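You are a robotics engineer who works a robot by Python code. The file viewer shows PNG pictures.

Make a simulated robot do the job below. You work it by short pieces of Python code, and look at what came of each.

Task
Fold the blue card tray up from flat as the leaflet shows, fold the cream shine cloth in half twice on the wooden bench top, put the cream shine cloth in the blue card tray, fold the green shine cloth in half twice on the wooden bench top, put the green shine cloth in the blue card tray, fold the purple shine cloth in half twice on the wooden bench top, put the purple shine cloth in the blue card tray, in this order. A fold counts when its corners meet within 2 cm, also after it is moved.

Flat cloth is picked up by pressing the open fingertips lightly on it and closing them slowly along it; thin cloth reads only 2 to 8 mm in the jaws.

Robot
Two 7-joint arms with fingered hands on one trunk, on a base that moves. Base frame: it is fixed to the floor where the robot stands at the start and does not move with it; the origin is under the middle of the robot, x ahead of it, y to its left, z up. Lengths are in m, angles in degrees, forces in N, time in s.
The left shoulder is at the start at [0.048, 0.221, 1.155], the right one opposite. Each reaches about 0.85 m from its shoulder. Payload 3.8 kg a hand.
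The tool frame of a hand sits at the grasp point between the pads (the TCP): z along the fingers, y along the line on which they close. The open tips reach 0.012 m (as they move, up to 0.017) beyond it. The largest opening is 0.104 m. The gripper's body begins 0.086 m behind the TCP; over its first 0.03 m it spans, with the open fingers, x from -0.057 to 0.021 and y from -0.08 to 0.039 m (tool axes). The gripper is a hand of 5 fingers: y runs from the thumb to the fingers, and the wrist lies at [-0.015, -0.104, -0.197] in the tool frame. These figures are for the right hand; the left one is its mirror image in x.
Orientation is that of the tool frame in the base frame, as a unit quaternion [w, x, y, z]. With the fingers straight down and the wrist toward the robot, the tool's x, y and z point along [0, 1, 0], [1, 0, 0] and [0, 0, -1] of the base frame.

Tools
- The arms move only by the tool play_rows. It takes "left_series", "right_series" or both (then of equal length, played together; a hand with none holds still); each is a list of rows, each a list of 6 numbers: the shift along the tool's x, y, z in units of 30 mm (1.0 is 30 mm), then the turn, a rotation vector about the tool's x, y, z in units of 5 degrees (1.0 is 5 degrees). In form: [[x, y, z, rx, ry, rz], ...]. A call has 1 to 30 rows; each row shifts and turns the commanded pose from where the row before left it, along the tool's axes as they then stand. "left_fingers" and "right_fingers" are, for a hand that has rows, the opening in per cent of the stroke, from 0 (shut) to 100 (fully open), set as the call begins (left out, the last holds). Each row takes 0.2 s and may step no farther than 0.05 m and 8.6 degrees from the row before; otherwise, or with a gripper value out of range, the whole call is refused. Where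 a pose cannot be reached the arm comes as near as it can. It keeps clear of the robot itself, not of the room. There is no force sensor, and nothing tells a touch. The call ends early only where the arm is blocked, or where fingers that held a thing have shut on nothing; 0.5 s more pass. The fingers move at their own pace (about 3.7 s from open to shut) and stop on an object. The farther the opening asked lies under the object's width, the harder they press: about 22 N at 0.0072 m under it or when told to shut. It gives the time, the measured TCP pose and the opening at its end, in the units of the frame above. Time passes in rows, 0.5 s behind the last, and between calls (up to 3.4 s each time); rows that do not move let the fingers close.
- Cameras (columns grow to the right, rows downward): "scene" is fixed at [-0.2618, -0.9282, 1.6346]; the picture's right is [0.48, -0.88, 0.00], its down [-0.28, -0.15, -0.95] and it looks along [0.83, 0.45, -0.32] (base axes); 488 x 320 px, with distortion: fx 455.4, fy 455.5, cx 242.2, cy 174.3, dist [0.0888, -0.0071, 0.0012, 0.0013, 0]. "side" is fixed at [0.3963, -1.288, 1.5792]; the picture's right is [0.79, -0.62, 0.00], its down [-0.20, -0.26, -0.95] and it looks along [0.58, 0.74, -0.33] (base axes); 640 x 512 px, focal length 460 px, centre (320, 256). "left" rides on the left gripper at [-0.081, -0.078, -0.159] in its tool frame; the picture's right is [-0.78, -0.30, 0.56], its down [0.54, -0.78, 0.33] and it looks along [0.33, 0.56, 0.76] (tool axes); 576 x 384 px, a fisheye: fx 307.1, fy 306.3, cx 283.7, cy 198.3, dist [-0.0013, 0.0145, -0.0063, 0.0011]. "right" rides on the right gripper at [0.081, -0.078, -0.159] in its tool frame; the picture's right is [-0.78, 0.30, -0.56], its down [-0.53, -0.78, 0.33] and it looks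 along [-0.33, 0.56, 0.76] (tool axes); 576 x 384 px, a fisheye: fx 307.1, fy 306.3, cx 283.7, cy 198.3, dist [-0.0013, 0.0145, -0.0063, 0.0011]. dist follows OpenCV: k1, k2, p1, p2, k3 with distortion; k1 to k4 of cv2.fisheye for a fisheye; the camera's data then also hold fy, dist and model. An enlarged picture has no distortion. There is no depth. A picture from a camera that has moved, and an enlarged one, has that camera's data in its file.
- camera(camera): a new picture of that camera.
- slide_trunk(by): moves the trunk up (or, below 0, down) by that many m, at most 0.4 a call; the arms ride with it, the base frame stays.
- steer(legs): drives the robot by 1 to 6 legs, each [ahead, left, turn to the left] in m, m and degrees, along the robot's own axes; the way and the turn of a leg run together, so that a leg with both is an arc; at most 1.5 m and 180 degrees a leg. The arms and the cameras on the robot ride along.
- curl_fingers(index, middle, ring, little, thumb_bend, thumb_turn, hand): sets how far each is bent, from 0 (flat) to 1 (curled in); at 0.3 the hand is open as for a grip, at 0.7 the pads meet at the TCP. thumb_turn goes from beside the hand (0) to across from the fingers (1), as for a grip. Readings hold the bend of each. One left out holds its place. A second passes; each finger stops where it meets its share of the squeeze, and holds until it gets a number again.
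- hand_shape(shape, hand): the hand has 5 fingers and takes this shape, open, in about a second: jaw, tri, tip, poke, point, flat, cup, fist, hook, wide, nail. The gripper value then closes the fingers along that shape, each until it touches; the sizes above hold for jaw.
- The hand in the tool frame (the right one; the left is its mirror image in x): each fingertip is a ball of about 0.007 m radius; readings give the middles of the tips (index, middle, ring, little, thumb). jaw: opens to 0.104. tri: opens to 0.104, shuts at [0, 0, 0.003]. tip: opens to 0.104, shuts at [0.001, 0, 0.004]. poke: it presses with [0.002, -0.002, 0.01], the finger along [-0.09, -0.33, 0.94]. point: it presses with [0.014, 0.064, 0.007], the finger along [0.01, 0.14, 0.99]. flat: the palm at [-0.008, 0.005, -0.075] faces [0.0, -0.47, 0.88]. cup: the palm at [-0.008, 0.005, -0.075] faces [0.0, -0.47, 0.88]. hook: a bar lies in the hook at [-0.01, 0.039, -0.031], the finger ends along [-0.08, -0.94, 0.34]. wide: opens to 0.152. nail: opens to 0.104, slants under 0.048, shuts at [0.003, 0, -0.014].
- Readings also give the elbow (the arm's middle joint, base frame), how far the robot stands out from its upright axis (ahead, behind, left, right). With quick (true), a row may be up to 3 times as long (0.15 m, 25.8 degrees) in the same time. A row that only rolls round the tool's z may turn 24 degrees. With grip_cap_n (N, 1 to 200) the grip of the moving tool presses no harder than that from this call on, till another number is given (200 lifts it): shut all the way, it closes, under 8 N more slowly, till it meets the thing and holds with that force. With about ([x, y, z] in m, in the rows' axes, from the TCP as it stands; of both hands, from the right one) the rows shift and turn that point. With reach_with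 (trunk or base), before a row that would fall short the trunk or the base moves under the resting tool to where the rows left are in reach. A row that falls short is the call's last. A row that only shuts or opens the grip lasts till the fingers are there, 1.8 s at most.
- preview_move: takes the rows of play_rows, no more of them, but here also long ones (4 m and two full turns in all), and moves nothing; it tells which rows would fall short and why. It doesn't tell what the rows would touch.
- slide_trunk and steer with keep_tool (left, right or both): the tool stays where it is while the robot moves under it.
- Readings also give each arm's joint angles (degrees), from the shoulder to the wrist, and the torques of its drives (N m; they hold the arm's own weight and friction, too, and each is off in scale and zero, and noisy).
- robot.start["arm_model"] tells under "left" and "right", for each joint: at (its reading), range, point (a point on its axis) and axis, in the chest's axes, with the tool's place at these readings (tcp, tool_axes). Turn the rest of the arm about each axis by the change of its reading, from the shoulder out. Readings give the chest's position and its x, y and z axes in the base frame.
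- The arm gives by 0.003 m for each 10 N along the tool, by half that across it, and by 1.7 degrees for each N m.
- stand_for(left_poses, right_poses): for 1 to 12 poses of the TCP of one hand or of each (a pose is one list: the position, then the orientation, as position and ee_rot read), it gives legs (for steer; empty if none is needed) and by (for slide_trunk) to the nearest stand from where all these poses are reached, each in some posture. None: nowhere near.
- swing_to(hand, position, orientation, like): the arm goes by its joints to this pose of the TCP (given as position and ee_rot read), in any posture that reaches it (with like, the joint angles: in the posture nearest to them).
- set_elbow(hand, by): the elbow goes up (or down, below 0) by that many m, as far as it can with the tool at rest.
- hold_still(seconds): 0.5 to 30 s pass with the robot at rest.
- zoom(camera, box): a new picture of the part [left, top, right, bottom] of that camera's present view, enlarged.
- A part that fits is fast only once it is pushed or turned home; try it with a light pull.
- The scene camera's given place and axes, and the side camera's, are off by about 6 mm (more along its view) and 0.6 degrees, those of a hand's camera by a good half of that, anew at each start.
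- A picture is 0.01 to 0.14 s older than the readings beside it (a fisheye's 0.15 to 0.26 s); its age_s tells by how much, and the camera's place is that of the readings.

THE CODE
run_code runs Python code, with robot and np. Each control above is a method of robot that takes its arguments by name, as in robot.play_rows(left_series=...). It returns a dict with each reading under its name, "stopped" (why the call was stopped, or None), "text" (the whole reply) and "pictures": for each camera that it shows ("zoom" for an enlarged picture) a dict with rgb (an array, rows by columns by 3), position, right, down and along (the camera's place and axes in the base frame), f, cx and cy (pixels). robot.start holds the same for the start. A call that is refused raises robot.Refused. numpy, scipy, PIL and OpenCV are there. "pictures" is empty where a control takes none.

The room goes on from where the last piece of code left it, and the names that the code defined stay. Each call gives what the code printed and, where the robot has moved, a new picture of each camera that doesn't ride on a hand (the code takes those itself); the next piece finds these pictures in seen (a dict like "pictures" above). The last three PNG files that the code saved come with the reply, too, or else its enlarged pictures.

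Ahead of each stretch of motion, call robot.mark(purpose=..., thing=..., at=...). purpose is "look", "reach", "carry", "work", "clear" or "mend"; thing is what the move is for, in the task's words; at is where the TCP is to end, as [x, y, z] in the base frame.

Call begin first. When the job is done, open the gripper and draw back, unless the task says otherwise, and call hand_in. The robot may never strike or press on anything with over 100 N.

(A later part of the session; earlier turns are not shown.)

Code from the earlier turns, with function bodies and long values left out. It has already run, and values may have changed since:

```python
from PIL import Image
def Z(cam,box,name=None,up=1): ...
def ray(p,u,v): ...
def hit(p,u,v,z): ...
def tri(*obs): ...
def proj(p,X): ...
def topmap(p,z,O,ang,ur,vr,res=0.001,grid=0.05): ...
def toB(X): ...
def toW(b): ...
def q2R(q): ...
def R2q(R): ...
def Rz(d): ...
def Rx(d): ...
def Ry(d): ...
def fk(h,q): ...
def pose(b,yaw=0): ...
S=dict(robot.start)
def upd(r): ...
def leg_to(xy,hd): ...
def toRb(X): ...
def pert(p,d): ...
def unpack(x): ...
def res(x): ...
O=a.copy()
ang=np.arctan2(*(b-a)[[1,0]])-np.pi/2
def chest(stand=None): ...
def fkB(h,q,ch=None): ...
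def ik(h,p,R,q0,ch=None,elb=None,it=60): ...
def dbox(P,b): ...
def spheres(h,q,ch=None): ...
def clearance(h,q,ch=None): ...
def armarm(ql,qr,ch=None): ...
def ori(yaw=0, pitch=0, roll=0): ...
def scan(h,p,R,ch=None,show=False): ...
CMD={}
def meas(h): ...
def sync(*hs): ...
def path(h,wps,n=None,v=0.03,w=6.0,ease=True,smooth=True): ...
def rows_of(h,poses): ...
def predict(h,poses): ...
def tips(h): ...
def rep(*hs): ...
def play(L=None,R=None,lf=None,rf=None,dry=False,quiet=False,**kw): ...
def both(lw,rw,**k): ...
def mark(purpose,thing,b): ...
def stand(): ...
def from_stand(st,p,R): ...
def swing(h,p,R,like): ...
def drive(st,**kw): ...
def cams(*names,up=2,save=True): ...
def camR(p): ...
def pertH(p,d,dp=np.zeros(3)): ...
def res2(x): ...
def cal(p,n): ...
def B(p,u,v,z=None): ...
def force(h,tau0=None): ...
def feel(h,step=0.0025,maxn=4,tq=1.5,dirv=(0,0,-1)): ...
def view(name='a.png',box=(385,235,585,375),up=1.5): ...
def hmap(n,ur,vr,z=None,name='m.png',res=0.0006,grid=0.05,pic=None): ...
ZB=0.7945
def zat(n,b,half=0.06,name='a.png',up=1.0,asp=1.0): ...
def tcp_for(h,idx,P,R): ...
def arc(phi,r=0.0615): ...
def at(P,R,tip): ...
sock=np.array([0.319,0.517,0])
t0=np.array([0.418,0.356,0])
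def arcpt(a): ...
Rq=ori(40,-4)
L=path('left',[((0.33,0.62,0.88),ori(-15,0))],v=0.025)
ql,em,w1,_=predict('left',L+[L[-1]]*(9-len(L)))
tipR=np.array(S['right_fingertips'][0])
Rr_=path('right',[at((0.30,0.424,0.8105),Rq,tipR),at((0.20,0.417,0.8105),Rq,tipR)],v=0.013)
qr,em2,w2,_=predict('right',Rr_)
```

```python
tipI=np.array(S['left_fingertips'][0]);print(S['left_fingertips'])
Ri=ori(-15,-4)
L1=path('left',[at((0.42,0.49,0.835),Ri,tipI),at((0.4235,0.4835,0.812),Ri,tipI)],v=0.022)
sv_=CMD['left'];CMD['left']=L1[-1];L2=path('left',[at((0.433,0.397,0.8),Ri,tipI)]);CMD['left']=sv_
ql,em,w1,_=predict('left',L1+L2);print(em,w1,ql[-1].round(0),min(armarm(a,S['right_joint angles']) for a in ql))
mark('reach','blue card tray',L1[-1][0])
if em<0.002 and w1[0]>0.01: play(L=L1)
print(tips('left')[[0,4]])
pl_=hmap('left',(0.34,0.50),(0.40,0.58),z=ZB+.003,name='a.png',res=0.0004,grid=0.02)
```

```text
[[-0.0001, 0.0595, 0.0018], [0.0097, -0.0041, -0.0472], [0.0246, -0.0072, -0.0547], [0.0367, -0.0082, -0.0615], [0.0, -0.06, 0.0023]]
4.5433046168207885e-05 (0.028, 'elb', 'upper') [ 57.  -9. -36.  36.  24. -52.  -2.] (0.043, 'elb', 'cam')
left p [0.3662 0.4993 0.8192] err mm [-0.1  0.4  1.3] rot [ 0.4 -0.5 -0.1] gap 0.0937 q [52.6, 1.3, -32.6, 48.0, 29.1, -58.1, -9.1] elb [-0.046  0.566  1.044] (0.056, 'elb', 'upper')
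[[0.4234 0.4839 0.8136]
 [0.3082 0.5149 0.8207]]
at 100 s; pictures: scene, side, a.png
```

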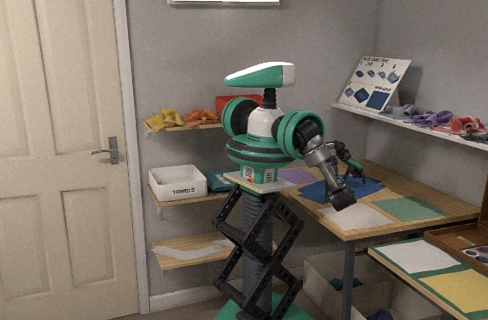

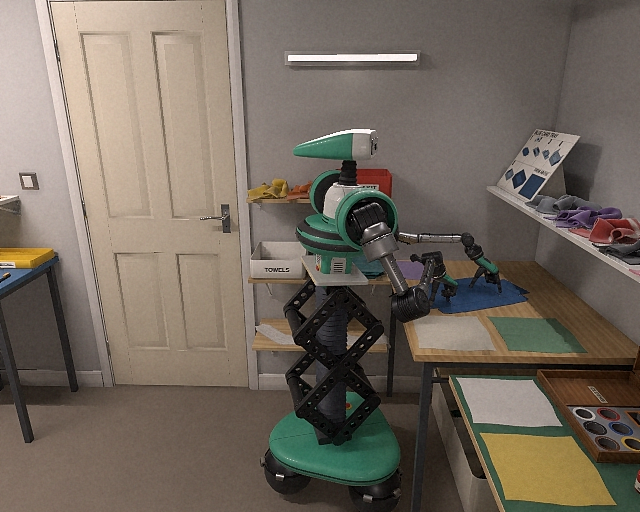

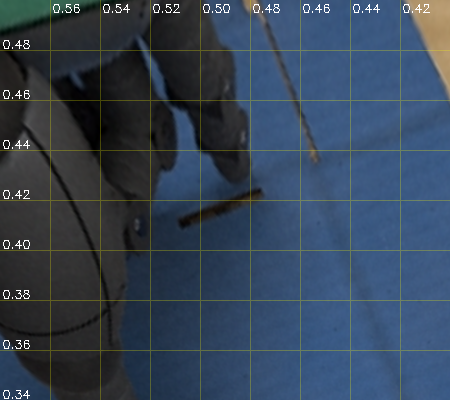

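```python
mark('carry','blue card tray',(0.375,0.41,0.807))
c0=np.array([0.197,0.415,0]);t0=np.array([0.4228,0.4775,0])
L=path('left',[at((0.4218,0.481,0.8),Ri,tipI)],n=2);play(L=L);print(tips('left')[0])
L=path('left',[at(c0+Rz(-a)@(t0-c0)+[0,0,0.8],Ri,tipI) for a in(0,7,14,21)],v=0.012)
if meas('left')[0][2]-CMD['left'][0][2]>0.0012: play(L=L)
print(tips('left')[0],tips('right')[0])
sv=view(None,(400,250,560,350));Image.fromarray(topmap(sv,ZB+.003,O,ang,(-0.02,0.7),(0.2,0.75),0.001)).save('b.png')
pl_=hmap('left',(0.2,0.62),(0.24,0.68),z=ZB+.003,name='a.png',res=0.0007)
```

```text
left p [0.3649 0.4965 0.8089] err mm [0.3 0.1 3. ] rot [ 0.3 -0.6 -0.2] gap 0.0941 q [52.1, 0.9, -32.7, 46.7, 28.9, -56.2, -9.4] elb [-0.047  0.563  1.042] (0.06, 'elb', 'upper')
[0.4221 0.481  0.8035]
left p [0.3757 0.4096 0.811 ] err mm [2.7 1.8 5.1] rot [ 0.1 -1.5  0.4] gap 0.0967 q [58.7, -4.7, -50.7, 39.4, 33.7, -50.3, 5.2] elb [-0.026  0.532  1.067] (0.066, 'palm2', 'bench')
[0.4262 0.3981 0.804 ] [0.1886 0.4112 0.8127]
at 104 s; pictures: scene, side, b.png, a.png
```

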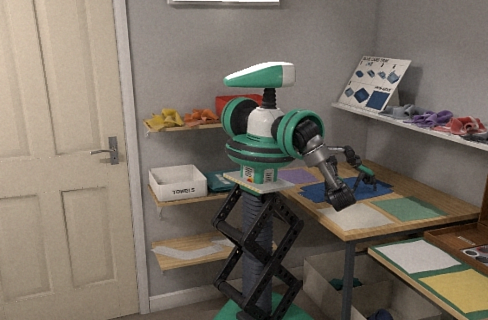

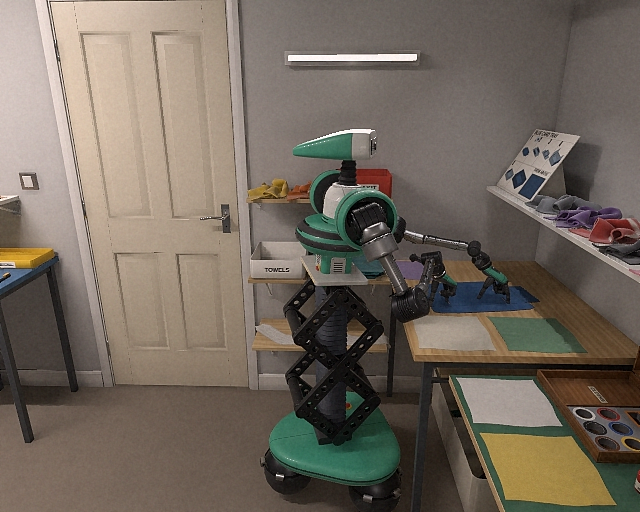

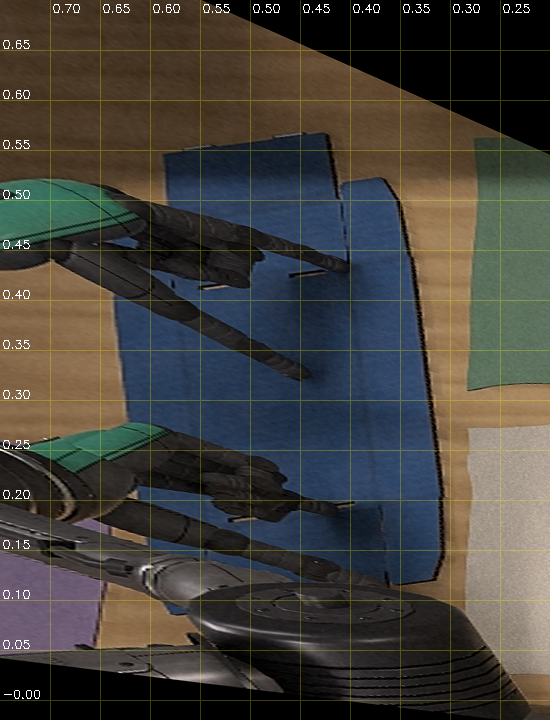

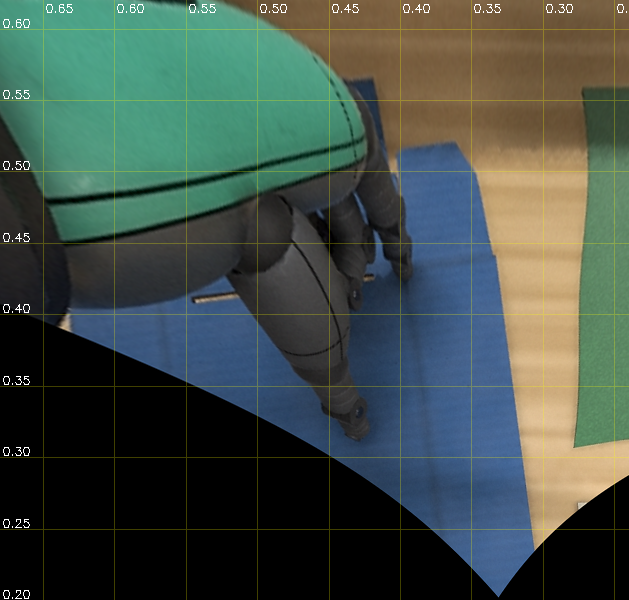

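```python
pr_=hmap('right',(0.08,0.30),(0.28,0.58),z=ZB+.003+0.0095,name='a.png',res=0.0004,grid=0.02)
print(S['right_fingertips'][0],S['left_fingertips'][0])
```

```text
[0.0012, 0.0465, 0.0049] [0.0015, 0.052, 0.0046]
at 106 s; pictures: a.png
```

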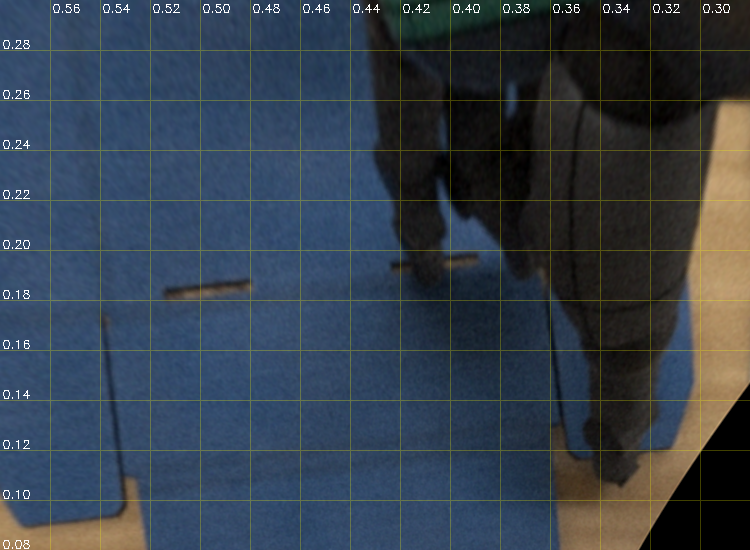

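```python
tipI=np.array(S['left_fingertips'][0])
mark('carry','blue card tray',(0.20,0.45,0.807))
play(L=path('left',[at((0.426,0.405,0.811),Ri,tipI),at((0.426,0.432,0.811),Ri,tipI),at((0.4255,0.435,0.8012),Ri,tipI)],n=6));print(tips('left')[0])
u,v,h=stand()
drive((u-0.172,v,h));rep();print(tips('left')[0],tips('right')[0])
pl_=hmap('left',(0.0,0.45),(0.24,0.68),z=ZB+.003,name='a.png',res=0.0007)
pr_=hmap('right',(-0.15,0.2),(0.24,0.68),z=ZB+.003+0.0095,name='b.png',res=0.0007)
```

```text
left p [0.3753 0.4474 0.8114] err mm [0.  0.5 2. ] rot [ 0.4 -0.3  0.1] gap 0.1036 q [60.2, -0.2, -53.0, 40.2, 40.3, -51.0, 1.8] elb [-0.026  0.555  1.071] (0.053, 'elb', 'upper')
[0.4314 0.4327 0.8058]
leg [-0.166  0.045  0.   ] None stand [-0.417  0.293 15.277]
left p [0.2053 0.4467 0.8116] err mm [0. 0. 0.] rot [0. 0. 0.] gap 0.102 q [60.2, -0.2, -53.0, 40.2, 40.3, -50.8, 1.8] elb [-0.195  0.556  1.071] (0.052, 'elb', 'upper')
right p [-0.0158  0.3806  0.8207] err mm [0. 0. 0.] rot [0. 0. 0.] gap 0.0921 q [23.9, 27.1, -50.0, 113.6, 16.3, -74.4, 31.3] elb [-0.195  0.007  0.971] (0.076, 'palm2', 'bench')
[0.2609 0.4316 0.8058] [0.0186 0.4109 0.8127]
at 110 s; pictures: scene, side, a.png, b.png
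```

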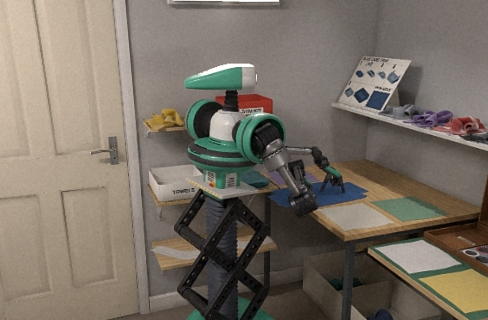

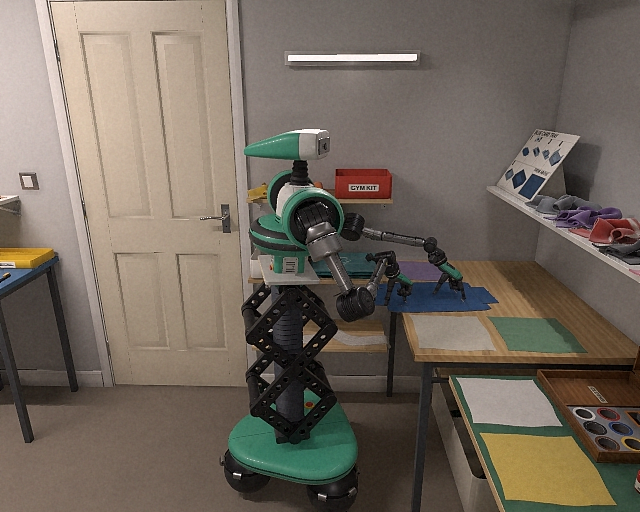

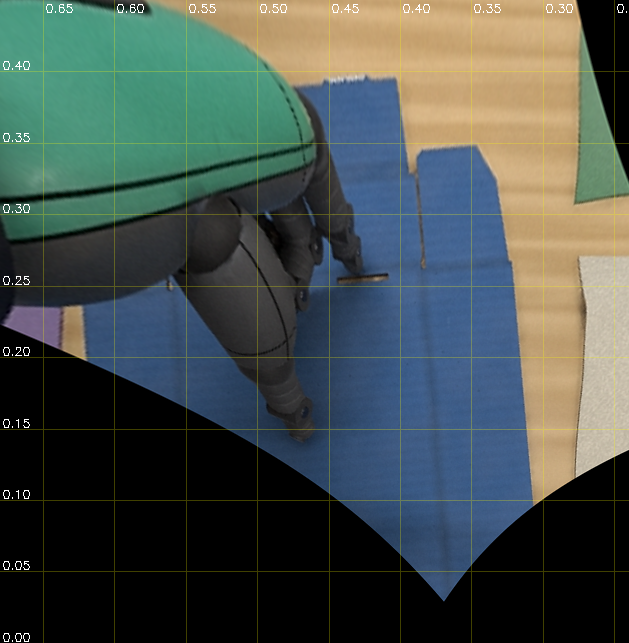

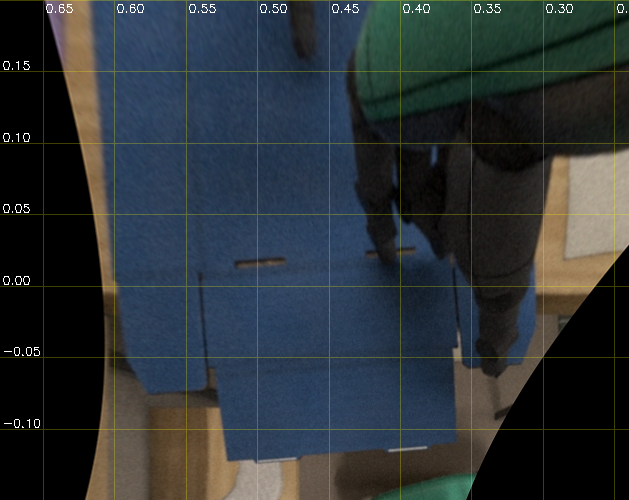

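```python
tipI=np.array(S['left_fingertips'][0]);pr,Rr=CMD['right']
Ri2=ori(-50,-4)
L=[CMD['left']]*2+path('left',[at((0.255,0.431,0.8012),Ri,tipI),at((0.192,0.427,0.8012),Ri2,tipI)],n=14)
Rt=ori(92,8);tipT=np.array([0.0011,-0.0278,-0.0153])
Rr_=path('right',[(pr+[0,-0.005,0.03],Rr),at((-0.022,0.27,0.86),Rt,tipT)],n=12)
def chk(L=None,R=None):
    n=max(len(L or[]),len(R or[]));Q={};ok=True
    for h,ps in(('left',L),('right',R)):
        if ps:
            qs,em,w,el=predict(h,ps+[ps[-1]]*(n-len(ps)));Q[h]=qs;print(' chk',h,'err',round(em,4),w,qs[-1].round(0),el.round(3));ok&=em<0.002 and w[0]>0.006
        else: Q[h]=[S[h+'_joint angles']]*n
    aa=min(armarm(a,b) for a,b in zip(Q['left'],Q['right']));print(' armarm',aa)
    return ok and aa[0]>0.006
sv_=dict(CMD);CMD['right']=Rr_[-1];R2=path('right',[at((-0.022,0.28,0.793),Rt,tipT),at((-0.022,0.39,0.855),Rt,tipT)]);CMD.update(sv_)
ok=chk(L,Rr_+[Rr_[-1]]*4+R2)
if ok:
    mark('carry','blue card tray',L[-1][0]);play(L=L,R=Rr_)
    r=upd(robot.hand_shape(shape='nail',hand='right'))
    print(tips('left')[0])
    pr_=hmap('right',(-0.15,0.25),(0.22,0.68),z=ZB+.003+0.0095,name='b.png',res=0.0007)
```

```text
chk left err 0.0001 (0.023, 'elb', 'upper') [ 57.   8. -49.  46.  64. -61. -46.] [-0.214  0.595  1.059]
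 chk right err 0.0 (0.037, 'palm2', 'bench') [ 35.  32. -53. 103.  65. -57. -30.] [-0.151 -0.004  1.006]
 armarm (0.025, 'cam', 'palm2')
left p [0.158  0.4698 0.8117] err mm [ 2.8 -1.5  4.4] rot [-0.7 -1.1  0.2] gap 0.096 q [56.5, 8.3, -47.9, 47.8, 63.8, -60.4, -45.5] elb [-0.216  0.597  1.056] (0.024, 'elb', 'upper')
right p [-0.0217  0.2998  0.8491] err mm [0.2 0.1 0.4] rot [ 0.1 -0.2 -0.1] gap 0.099 q [25.0, 52.8, -43.2, 114.4, 79.5, -53.2, -41.1] elb [-0.187 -0.104  1.047] (0.105, 'palm2', 'bench')
[0.1889 0.4317 0.8053]
at 115 s; pictures: scene, side, b.png
```

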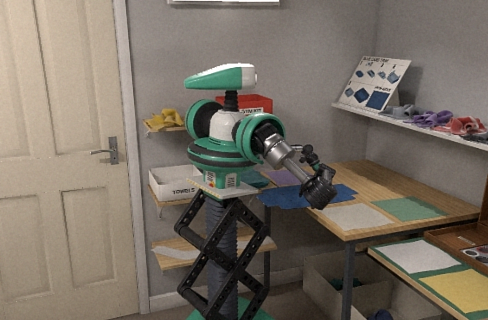

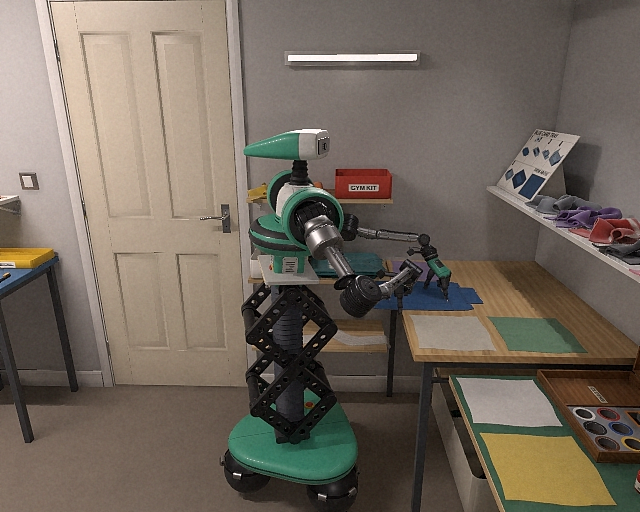

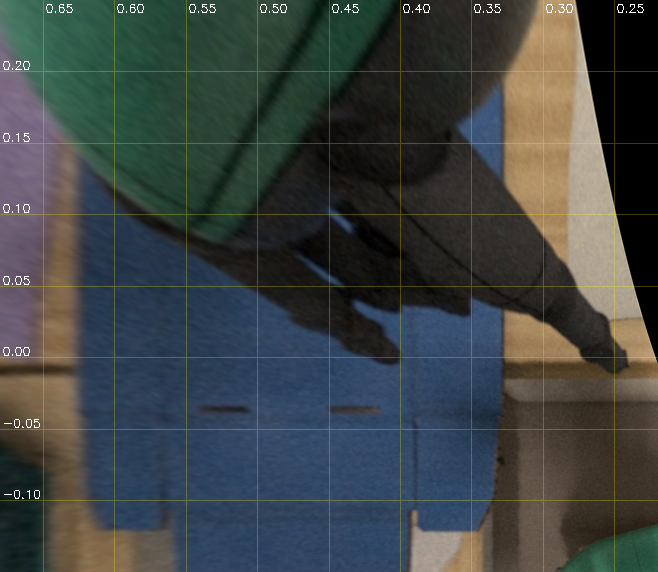

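```python
Rt=ori(90,8)
mark('work','blue card tray',(-0.025,0.375,0.783))
play(R=path('right',[at((-0.025,0.30,0.835),Rt,tipT)],n=11),rf=38)
r=upd(robot.curl_fingers(index=0.95,hand='right'));print(S['right_fingertips'],S['right_bend'])
tipT=np.array(S['right_fingertips'][4])
Rr_=path('right',[at((-0.025,0.312,0.812),Rt,tipT),at((-0.025,0.316,0.792),Rt,tipT),at((-0.025,0.340,0.792),Rt,tipT)],v=0.012)
if chk(None,Rr_): play(R=Rr_)
print(tips('right'))
z=zat('right',tips('right')[4]+[0,0.02,0.01],0.06,up=1.3)
```

```text
right p [-0.0237  0.3292  0.8235] err mm [ 0.2 -0.4 -0.2] rot [ 0.1 -0.1  0.3] gap 0.0386 q [25.5, 46.8, -46.6, 110.5, 72.9, -51.5, -38.3] elb [-0.185 -0.079  1.025] (0.079, 'palm2', 'bench')
[[0.0058, 0.001, -0.0266], [-0.0092, -0.0034, -0.0469], [-0.0255, -0.0067, -0.0554], [-0.0359, -0.008, -0.0613], [0.0012, -0.027, -0.0144]] [0.81, 0.93, 0.95, 0.96, 0.44, 1.0]
 chk right err 0.0001 (0.037, 'palm2', 'bench') [ 27.  38. -51. 102.  68. -49. -39.] [-0.182 -0.04   1.   ]
 armarm (0.101, 'cam', 'palm2')
right p [-0.0236  0.3679  0.7828] err mm [ 0.2 -0.9  1.3] rot [ 0.3 -0.2  0.1] gap 0.0228 q [26.5, 38.0, -50.6, 101.8, 67.8, -49.0, -39.5] elb [-0.182 -0.041  1.   ] (0.039, 'palm2', 'bench')
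[[-0.0294  0.3475  0.8303]
 [-0.0152  0.3567  0.8309]
 [ 0.0017  0.3533  0.8368]
 [ 0.0121  0.3512  0.8425]
 [-0.0248  0.3391  0.7932]]
at 122 s; pictures: scene, side, a.png
```

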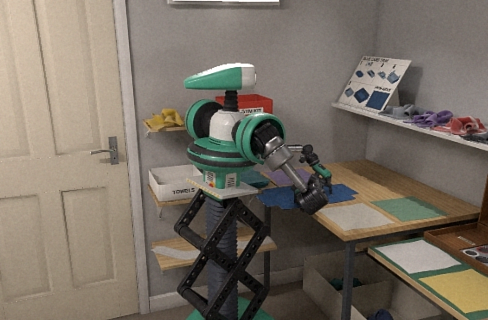

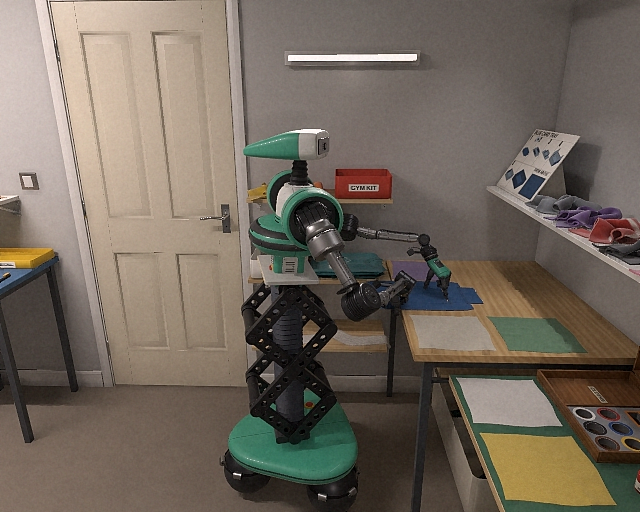

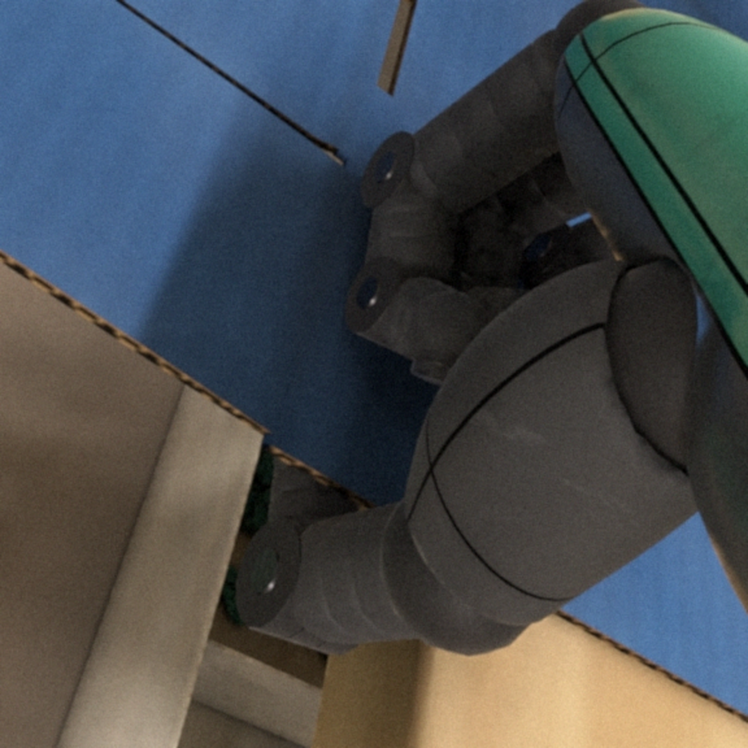

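```python
ZR=0.0095
def wallpt(vc,side,phi,r=0.048,off=0.0085,u=-0.025,dz=ZR):
    a=np.radians(phi);return np.array([u,vc+side*(r*np.cos(a)+off*np.sin(a)),ZB+0.0015+dz+r*np.sin(a)-off*np.cos(a)])
Rr_=path('right',[at(wallpt(0.391,-1,a),Rt,tipT) for a in range(5,81,15)],v=0.008)
if chk(None,Rr_): play(R=Rr_)
print(tips('left')[0]);rep('left')
z=zat('right',(0,0.42,0.82),0.13,up=1.3)
z=zat('left',(0.1,0.42,0.82),0.16,'b.png',up=1.3)
```

```text
chk right err 0.0001 (0.04, 'palm2', 'bench') [ 32.  34. -51. 106.  64. -56. -29.] [-0.162 -0.019  1.004]
 armarm (0.041, 'cam', 'palm2')
right p [-0.0263  0.4002  0.8385] err mm [-2.5 -2.8 -2.3] rot [ 0.1  0.1 -0.2] gap 0.0248 q [31.6, 34.9, -50.5, 106.5, 63.5, -55.8, -29.1] elb [-0.163 -0.022  1.003] (0.095, 'palm2', 'bench')
[0.1848 0.4384 0.8072]
left p [0.1572 0.4728 0.8161] err mm [2.  1.5 8.8] rot [ 0.4 -0.2 -0.6] gap 0.0947 q [57.8, 7.8, -48.2, 46.4, 63.7, -62.0, -46.0] elb [-0.211  0.595  1.062] (0.021, 'elb', 'upper')
at 127 s; pictures: scene, side, a.png, b.png
```

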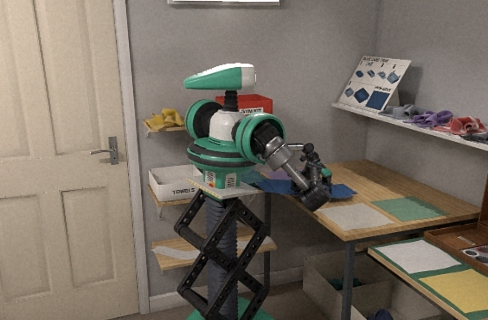

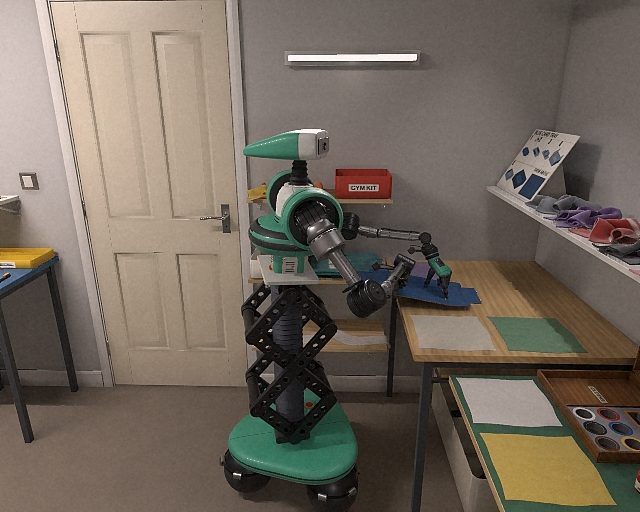

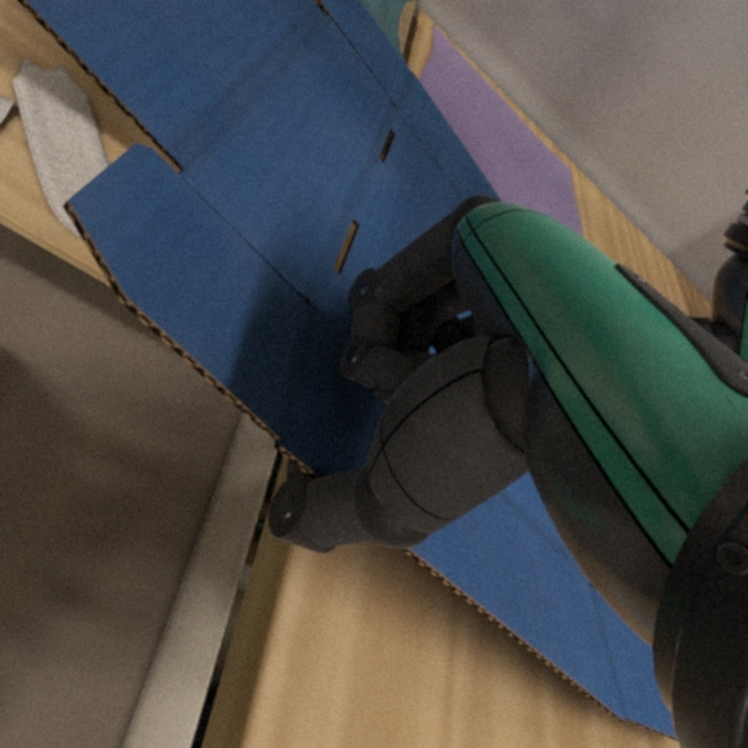

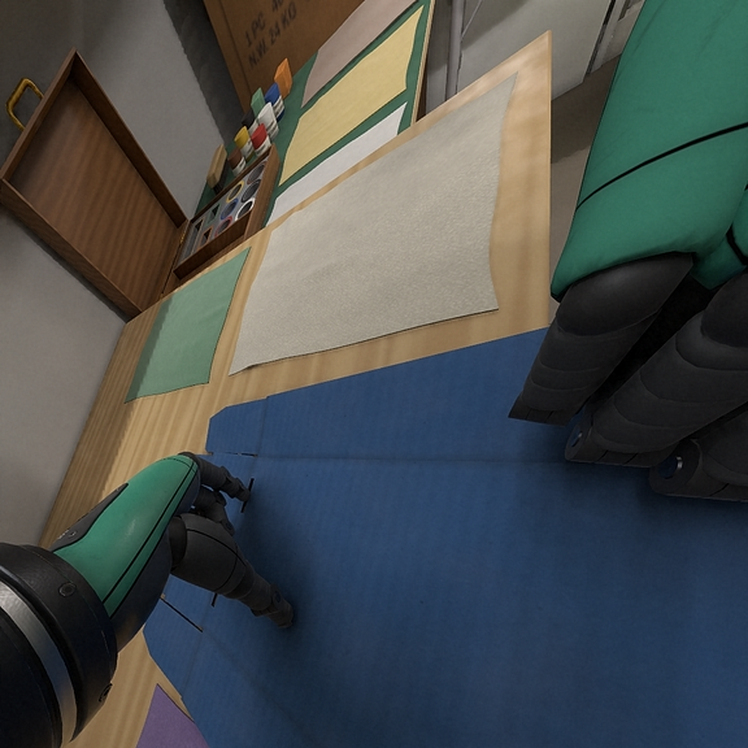

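```python
view('a.png',(360,255,490,335),2)
z=Z('scene',[250,155,370,225],'b.png',2)
```

```text
at 130 s; pictures: a.png, b.png
```

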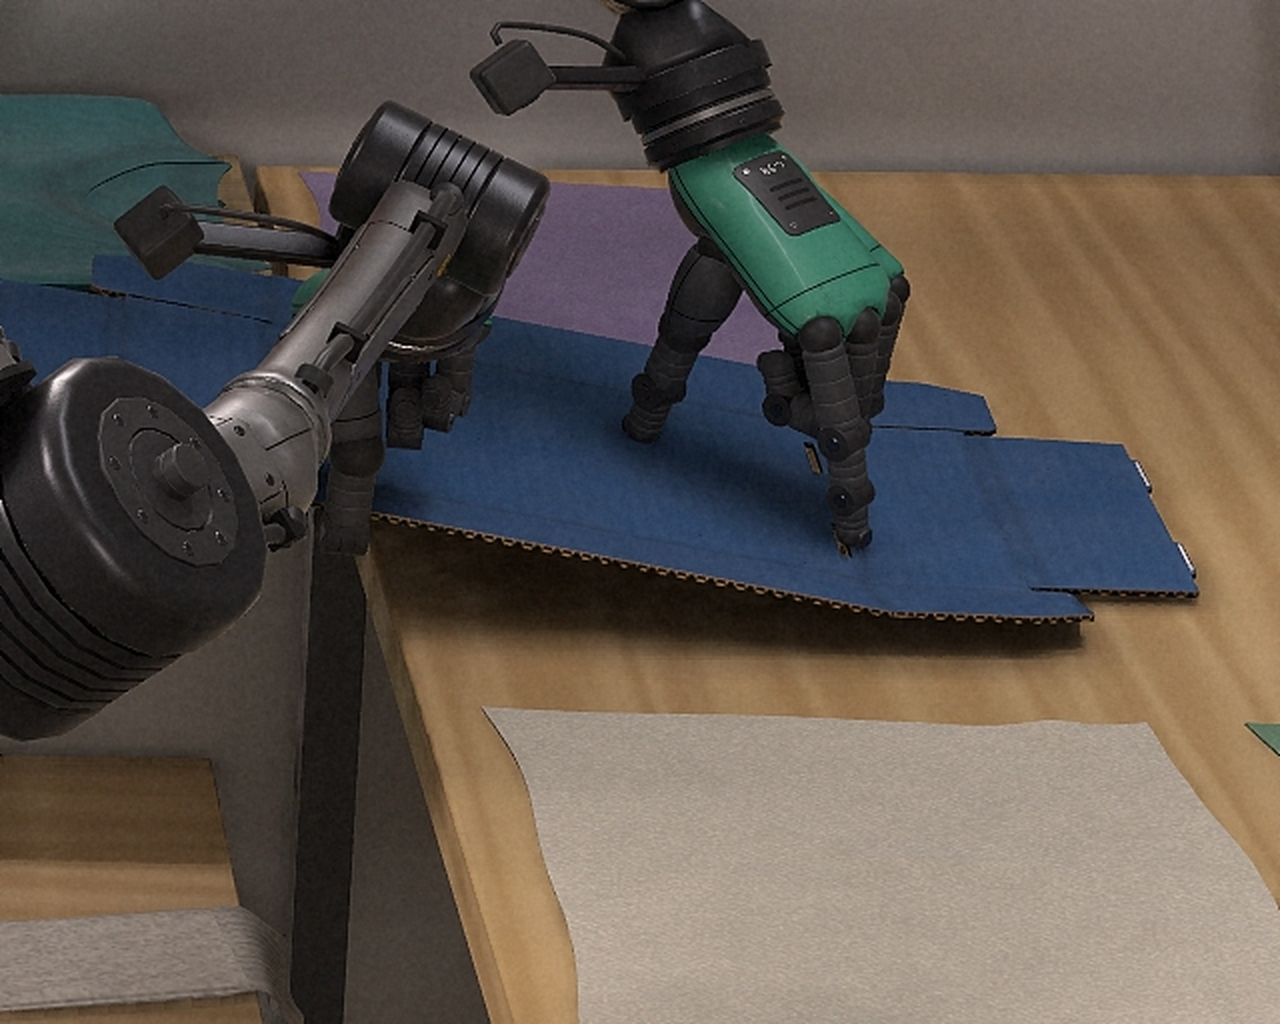

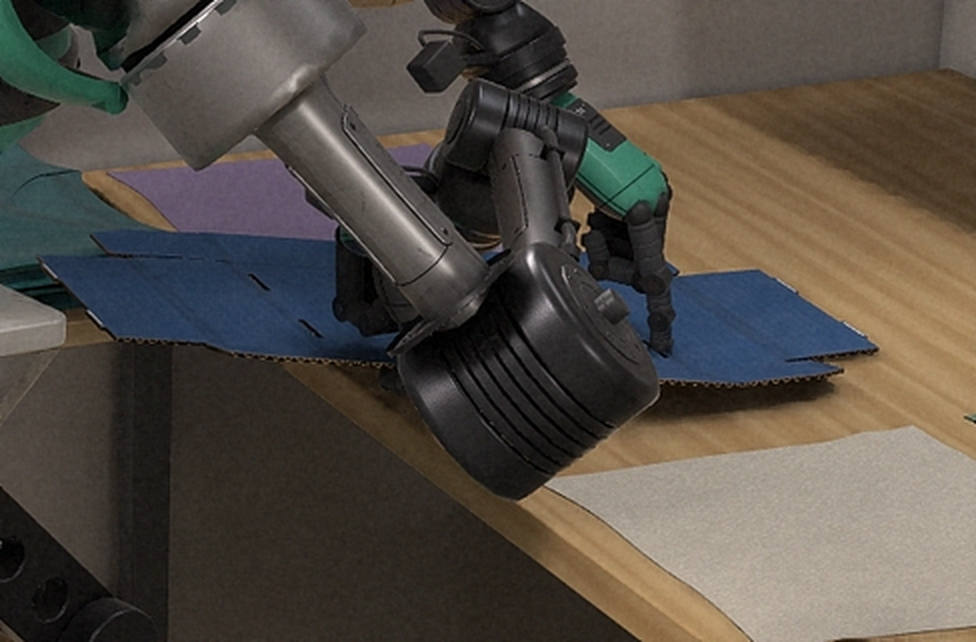

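```python
mark('mend','blue card tray',(-0.025,0.37,0.79))
Rr_=path('right',[at(wallpt(0.391,-1,a),Rt,tipT) for a in(60,40,20,3)],v=0.014)
play(R=Rr_)
pr_=hmap('right',(-0.15,0.25),(0.22,0.72),z=ZB+.003+0.0095,name='b.png',res=0.0007)
tipI=np.array([0,0.055,0.0035]);Ri3=ori(-68,-7)
p,R=CMD['left']
L=path('left',[(p+[0,0,0.016],R),at((0.08,0.445,0.82),Ri3,tipI),at((0.08,0.445,0.797),Ri3,tipI)],v=0.02)
sv_=dict(CMD);CMD['right']=Rr_[-1];R2=path('right',[at(wallpt(0.391,-1,a),Rt,tipT) for a in(60,120)]);CMD.update(sv_)
chk(L,[Rr_[-1]]*len(L)+R2)
```

```text
right p [-0.0234  0.3708  0.7888] err mm [ 0.4 -0.5 -0.2] rot [-0.1  0.1  0.1] gap 0.0231 q [27.1, 37.8, -50.5, 102.5, 67.0, -50.2, -37.8] elb [-0.179 -0.039  1.001] (0.045, 'palm2', 'bench')
 chk left err 0.0 (0.012, 'elb', 'upper') [ 47.  23. -49.  73.  69. -72. -53.] [-0.275  0.658  1.03 ]
 chk right err 0.0 (0.045, 'palm2', 'bench') [ 35.  29. -53. 102.  60. -57. -27.] [-0.153  0.011  0.998]
 armarm (0.031, 'palm2', 'palm2')
at 132 s; pictures: scene, side, b.png
```

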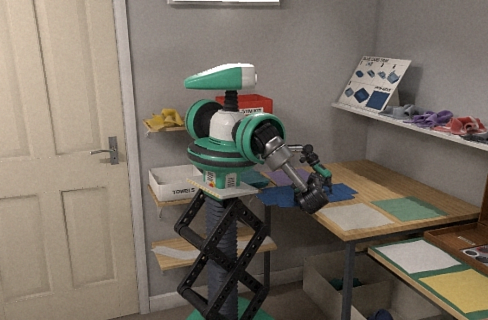

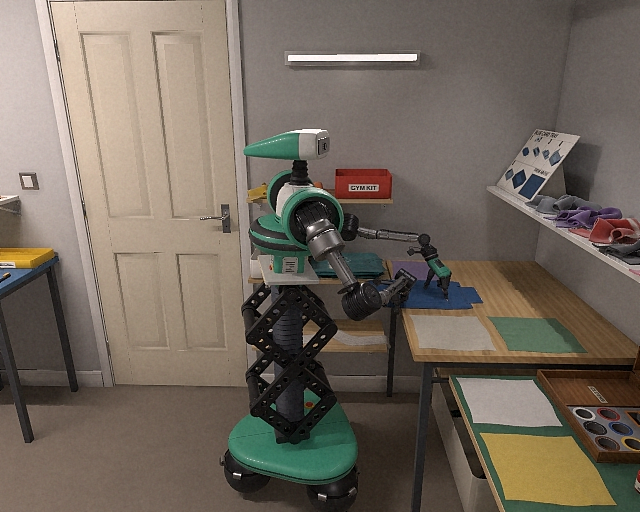

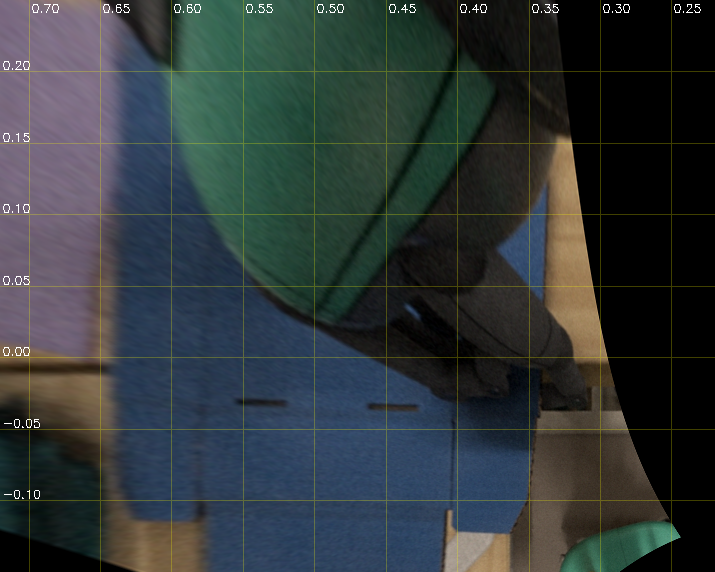

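```python
L=path('left',[(p+[0,0,0.016],R),at((0.078,0.455,0.82),Ri3,tipI),at((0.078,0.455,0.7965),Ri3,tipI)],v=0.02)
Rr_=path('right',[at((-0.025,0.345,0.794),Rt,tipT),at((-0.025,0.354,0.794),Rt,tipT)],n=4)
mark('work','blue card tray',L[-1][0])
if chk(L,Rr_): play(L=L,R=Rr_)
print(tips('left')[[0,4]])
VR=0.403
Rr_=path('right',[at(wallpt(VR,-1,a),Rt,tipT) for a in(5,20,35,50)],v=0.008)
if meas('left')[0][2]-CMD['left'][0][2]>0.004: play(R=Rr_);rep('left')
view('a.png',(360,255,490,335),1.5)
```

```text
chk left err 0.0 (0.011, 'elb', 'upper') [ 47.  24. -49.  73.  69. -72. -54.] [-0.278  0.662  1.03 ]
 chk right err 0.0 (0.039, 'palm2', 'bench') [ 28.  36. -51. 101.  66. -50. -38.] [-0.178 -0.029  0.996]
 armarm (0.071, 'palm2', 'palm2')
left p [0.0581 0.5052 0.8136] err mm [ 0.4 -0.   6.9] rot [-1.4 -0.7 -0.2] gap 0.0964 q [47.1, 25.0, -48.6, 73.6, 71.0, -72.1, -54.8] elb [-0.279  0.666  1.032] (0.016, 'elb', 'upper')
right p [-0.0247  0.3822  0.7838] err mm [-0.9 -0.6  0.3] rot [-0.1  0.   0. ] gap 0.0231 q [27.6, 35.6, -51.4, 100.6, 65.8, -49.9, -37.6] elb [-0.177 -0.029  0.996] (0.04, 'palm2', 'bench')
[[0.078  0.4528 0.8051]
 [0.0364 0.5604 0.8165]]
right p [-0.0242  0.3931  0.8239] err mm [-0.4 -1.2 -2.4] rot [0.2 0.1 0.1] gap 0.0254 q [30.2, 35.5, -50.4, 105.1, 64.6, -54.1, -32.0] elb [-0.168 -0.026  1.002] (0.079, 'palm2', 'bench')
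left p [0.059  0.5045 0.8131] err mm [ 1.3 -0.7  6.4] rot [-1.6 -0.7 -0.1] gap 0.0964 q [47.0, 25.1, -48.5, 73.7, 71.2, -72.0, -54.9] elb [-0.279  0.666  1.032] (0.017, 'elb', 'upper')
at 137 s; pictures: scene, side, a.png
```

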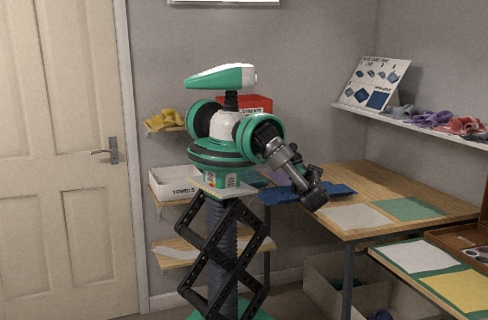

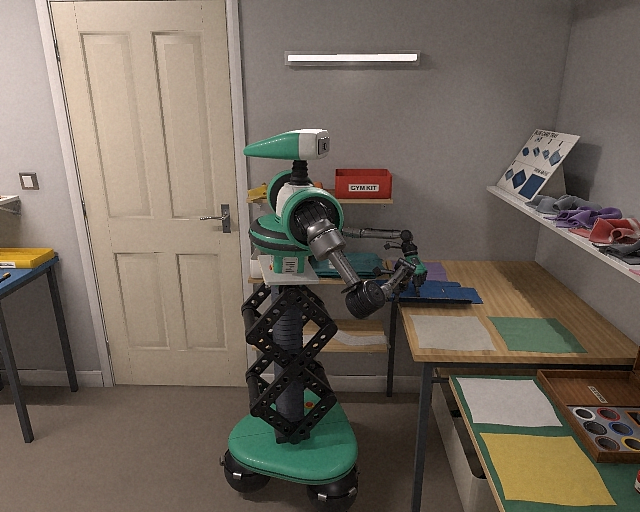

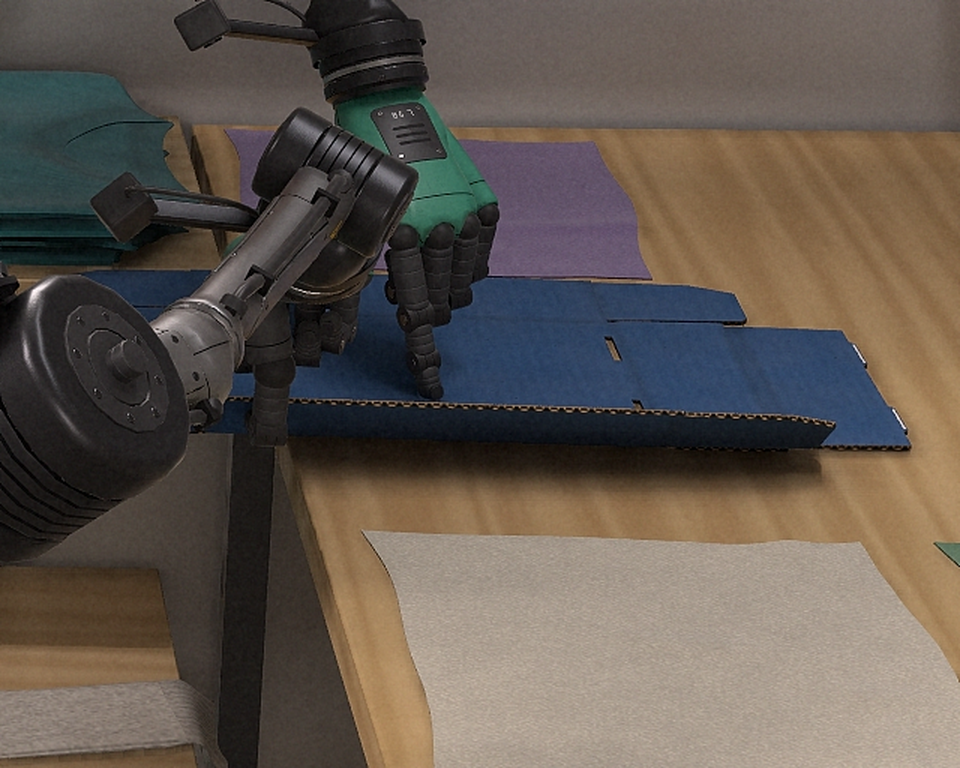

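```python
Rr_=path('right',[at(wallpt(VR,-1,a,u=u_),Rt,tipT) for a,u_ in((65,-0.018),(80,-0.01),(95,-0.005),(105,-0.005),(117,-0.005))],v=0.008)
if chk(None,Rr_): play(R=Rr_);rep('left')
z=zat('left',(0.07,0.42,0.82),0.13,'b.png',up=1.3)
view('a.png',(360,255,490,335),1.5)
```

```text
chk right err 0.0001 (0.084, 'palm2', 'bench') [ 37.  26. -52.  97.  62. -57. -30.] [-0.145  0.026  1.001]
 armarm (0.014, 'palm2', 'palm2')
right p [-0.0041  0.4444  0.8419] err mm [-0.3 -1.5  0.3] rot [0.1 0.1 0.1] gap 0.0251 q [37.1, 26.3, -52.2, 97.2, 62.4, -57.3, -29.7] elb [-0.144  0.025  1.   ] (0.097, 'palm2', 'bench')
left p [0.0604 0.5064 0.8125] err mm [2.6 1.2 5.8] rot [-1.2 -0.8  0.5] gap 0.0983 q [47.0, 25.1, -48.5, 73.7, 70.7, -71.6, -54.4] elb [-0.279  0.666  1.032] (0.016, 'elb', 'upper')
at 140 s; pictures: scene, side, b.png, a.png
```

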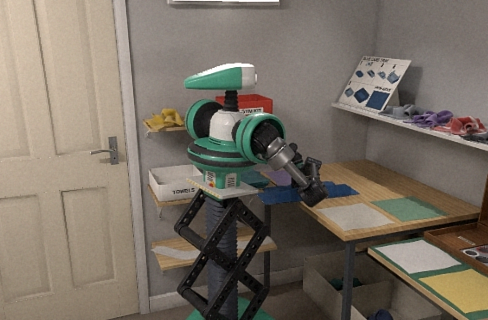

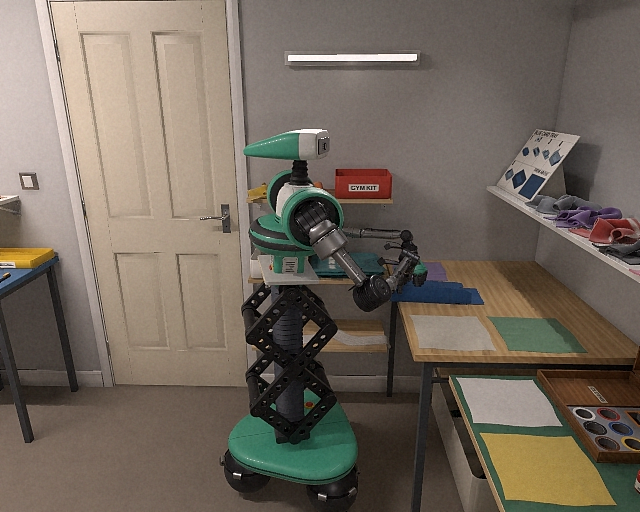

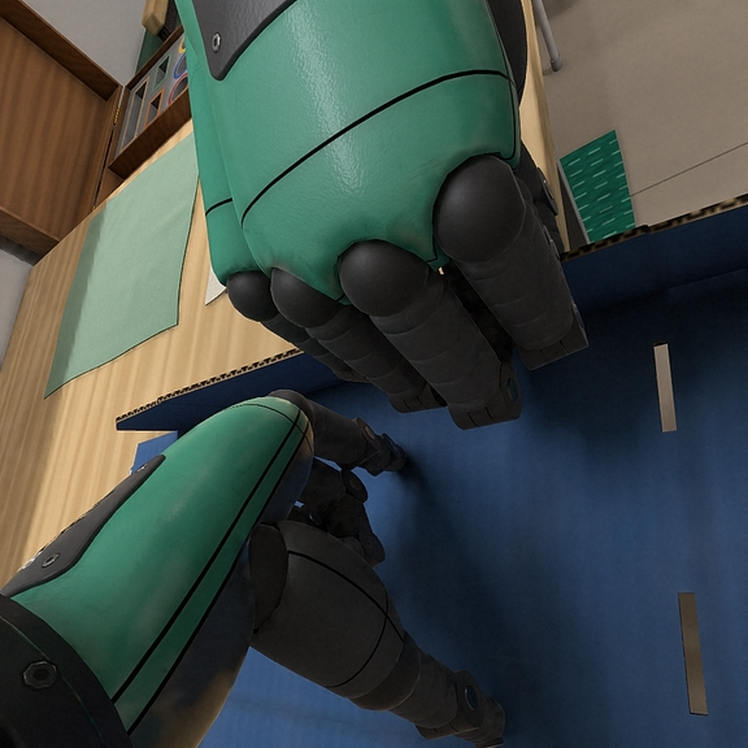

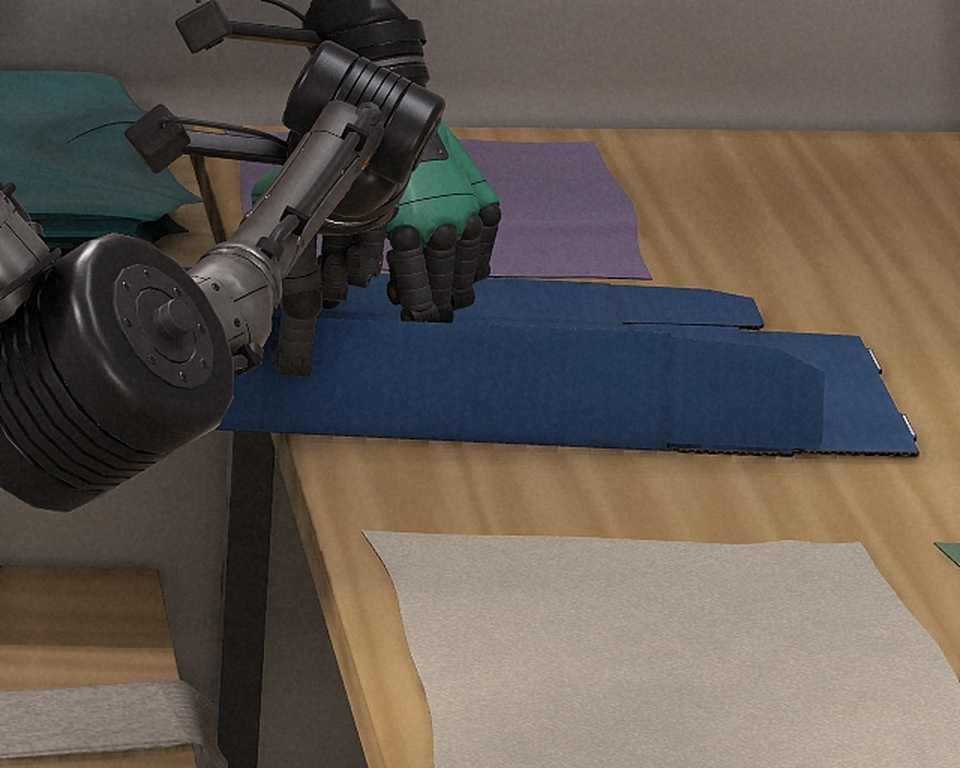

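```python
HX,HY,WH=0.1215,0.087,0.0615
def pose_from_slots(p,px,sc,z,near=True):
    a,b=[B(p,x/sc,y/sc,z)[:2] for x,y in px]   # right outer end, left outer end
    d=b-a;hd=np.degrees(np.arctan2(d[1],d[0]))-90;m=(a+b)/2
    c=m+(1 if near else -1)*(HX-0.0075)*np.array([np.cos(np.radians(hd)),np.sin(np.radians(hd))])
    return np.array([c[0],c[1],hd]),np.linalg.norm(d)
def T(P,X,Y,Zz=0): return np.array([P[0],P[1],ZB+0.0015])+Rz(P[2])@np.array([X,Y,Zz])
def wall_angle(p,P,side,px,sc,dz=0):
    out=[]
    for x,y in px:
        best=None
        for a in np.arange(0,170,0.5):
            q=proj(p,[toW(T(P,X,side*(HY+WH*np.cos(np.radians(a))),WH*np.sin(np.radians(a))+dz)) for X in np.linspace(-0.2,0.2,200)])
            d=np.hypot(*(q-[x/sc,y/sc]).T).min()
            if best is None or d<best[0]: best=(d,a)
        out.append(float(best[1]))
    return out
P,l=pose_from_slots(z,[(660,345),(698,714)],1.3,ZB+.003);print(P,l,wall_angle(z,P,-1,[(740,205),(570,254),(295,354),(170,397)],1.3))
mark('clear','blue card tray',(-0.005,0.35,0.85))
Rr_=path('right',[at(wallpt(VR,-1,a,u=-0.005),Rt,tipT) for a in(105,90)]+[at((-0.005,0.345,0.85),Rt,tipT)],v=0.015)
play(R=Rr_)
z=zat('left',(0.07,0.42,0.82),0.13,'b.png',up=1.3)
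```

```text
[ 0.0816  0.4837 -4.5741] 0.12855528852977144 [109.0, 106.5, 108.5, 108.5]
right p [-0.004   0.3738  0.8389] err mm [-0.2  0.  -0.6] rot [-0.2 -0.   0. ] gap 0.0231 q [31.5, 37.9, -47.8, 105.0, 69.0, -56.3, -34.6] elb [-0.162 -0.036  1.012] (0.095, 'palm2', 'bench')
at 142 s; pictures: scene, side, b.png
```

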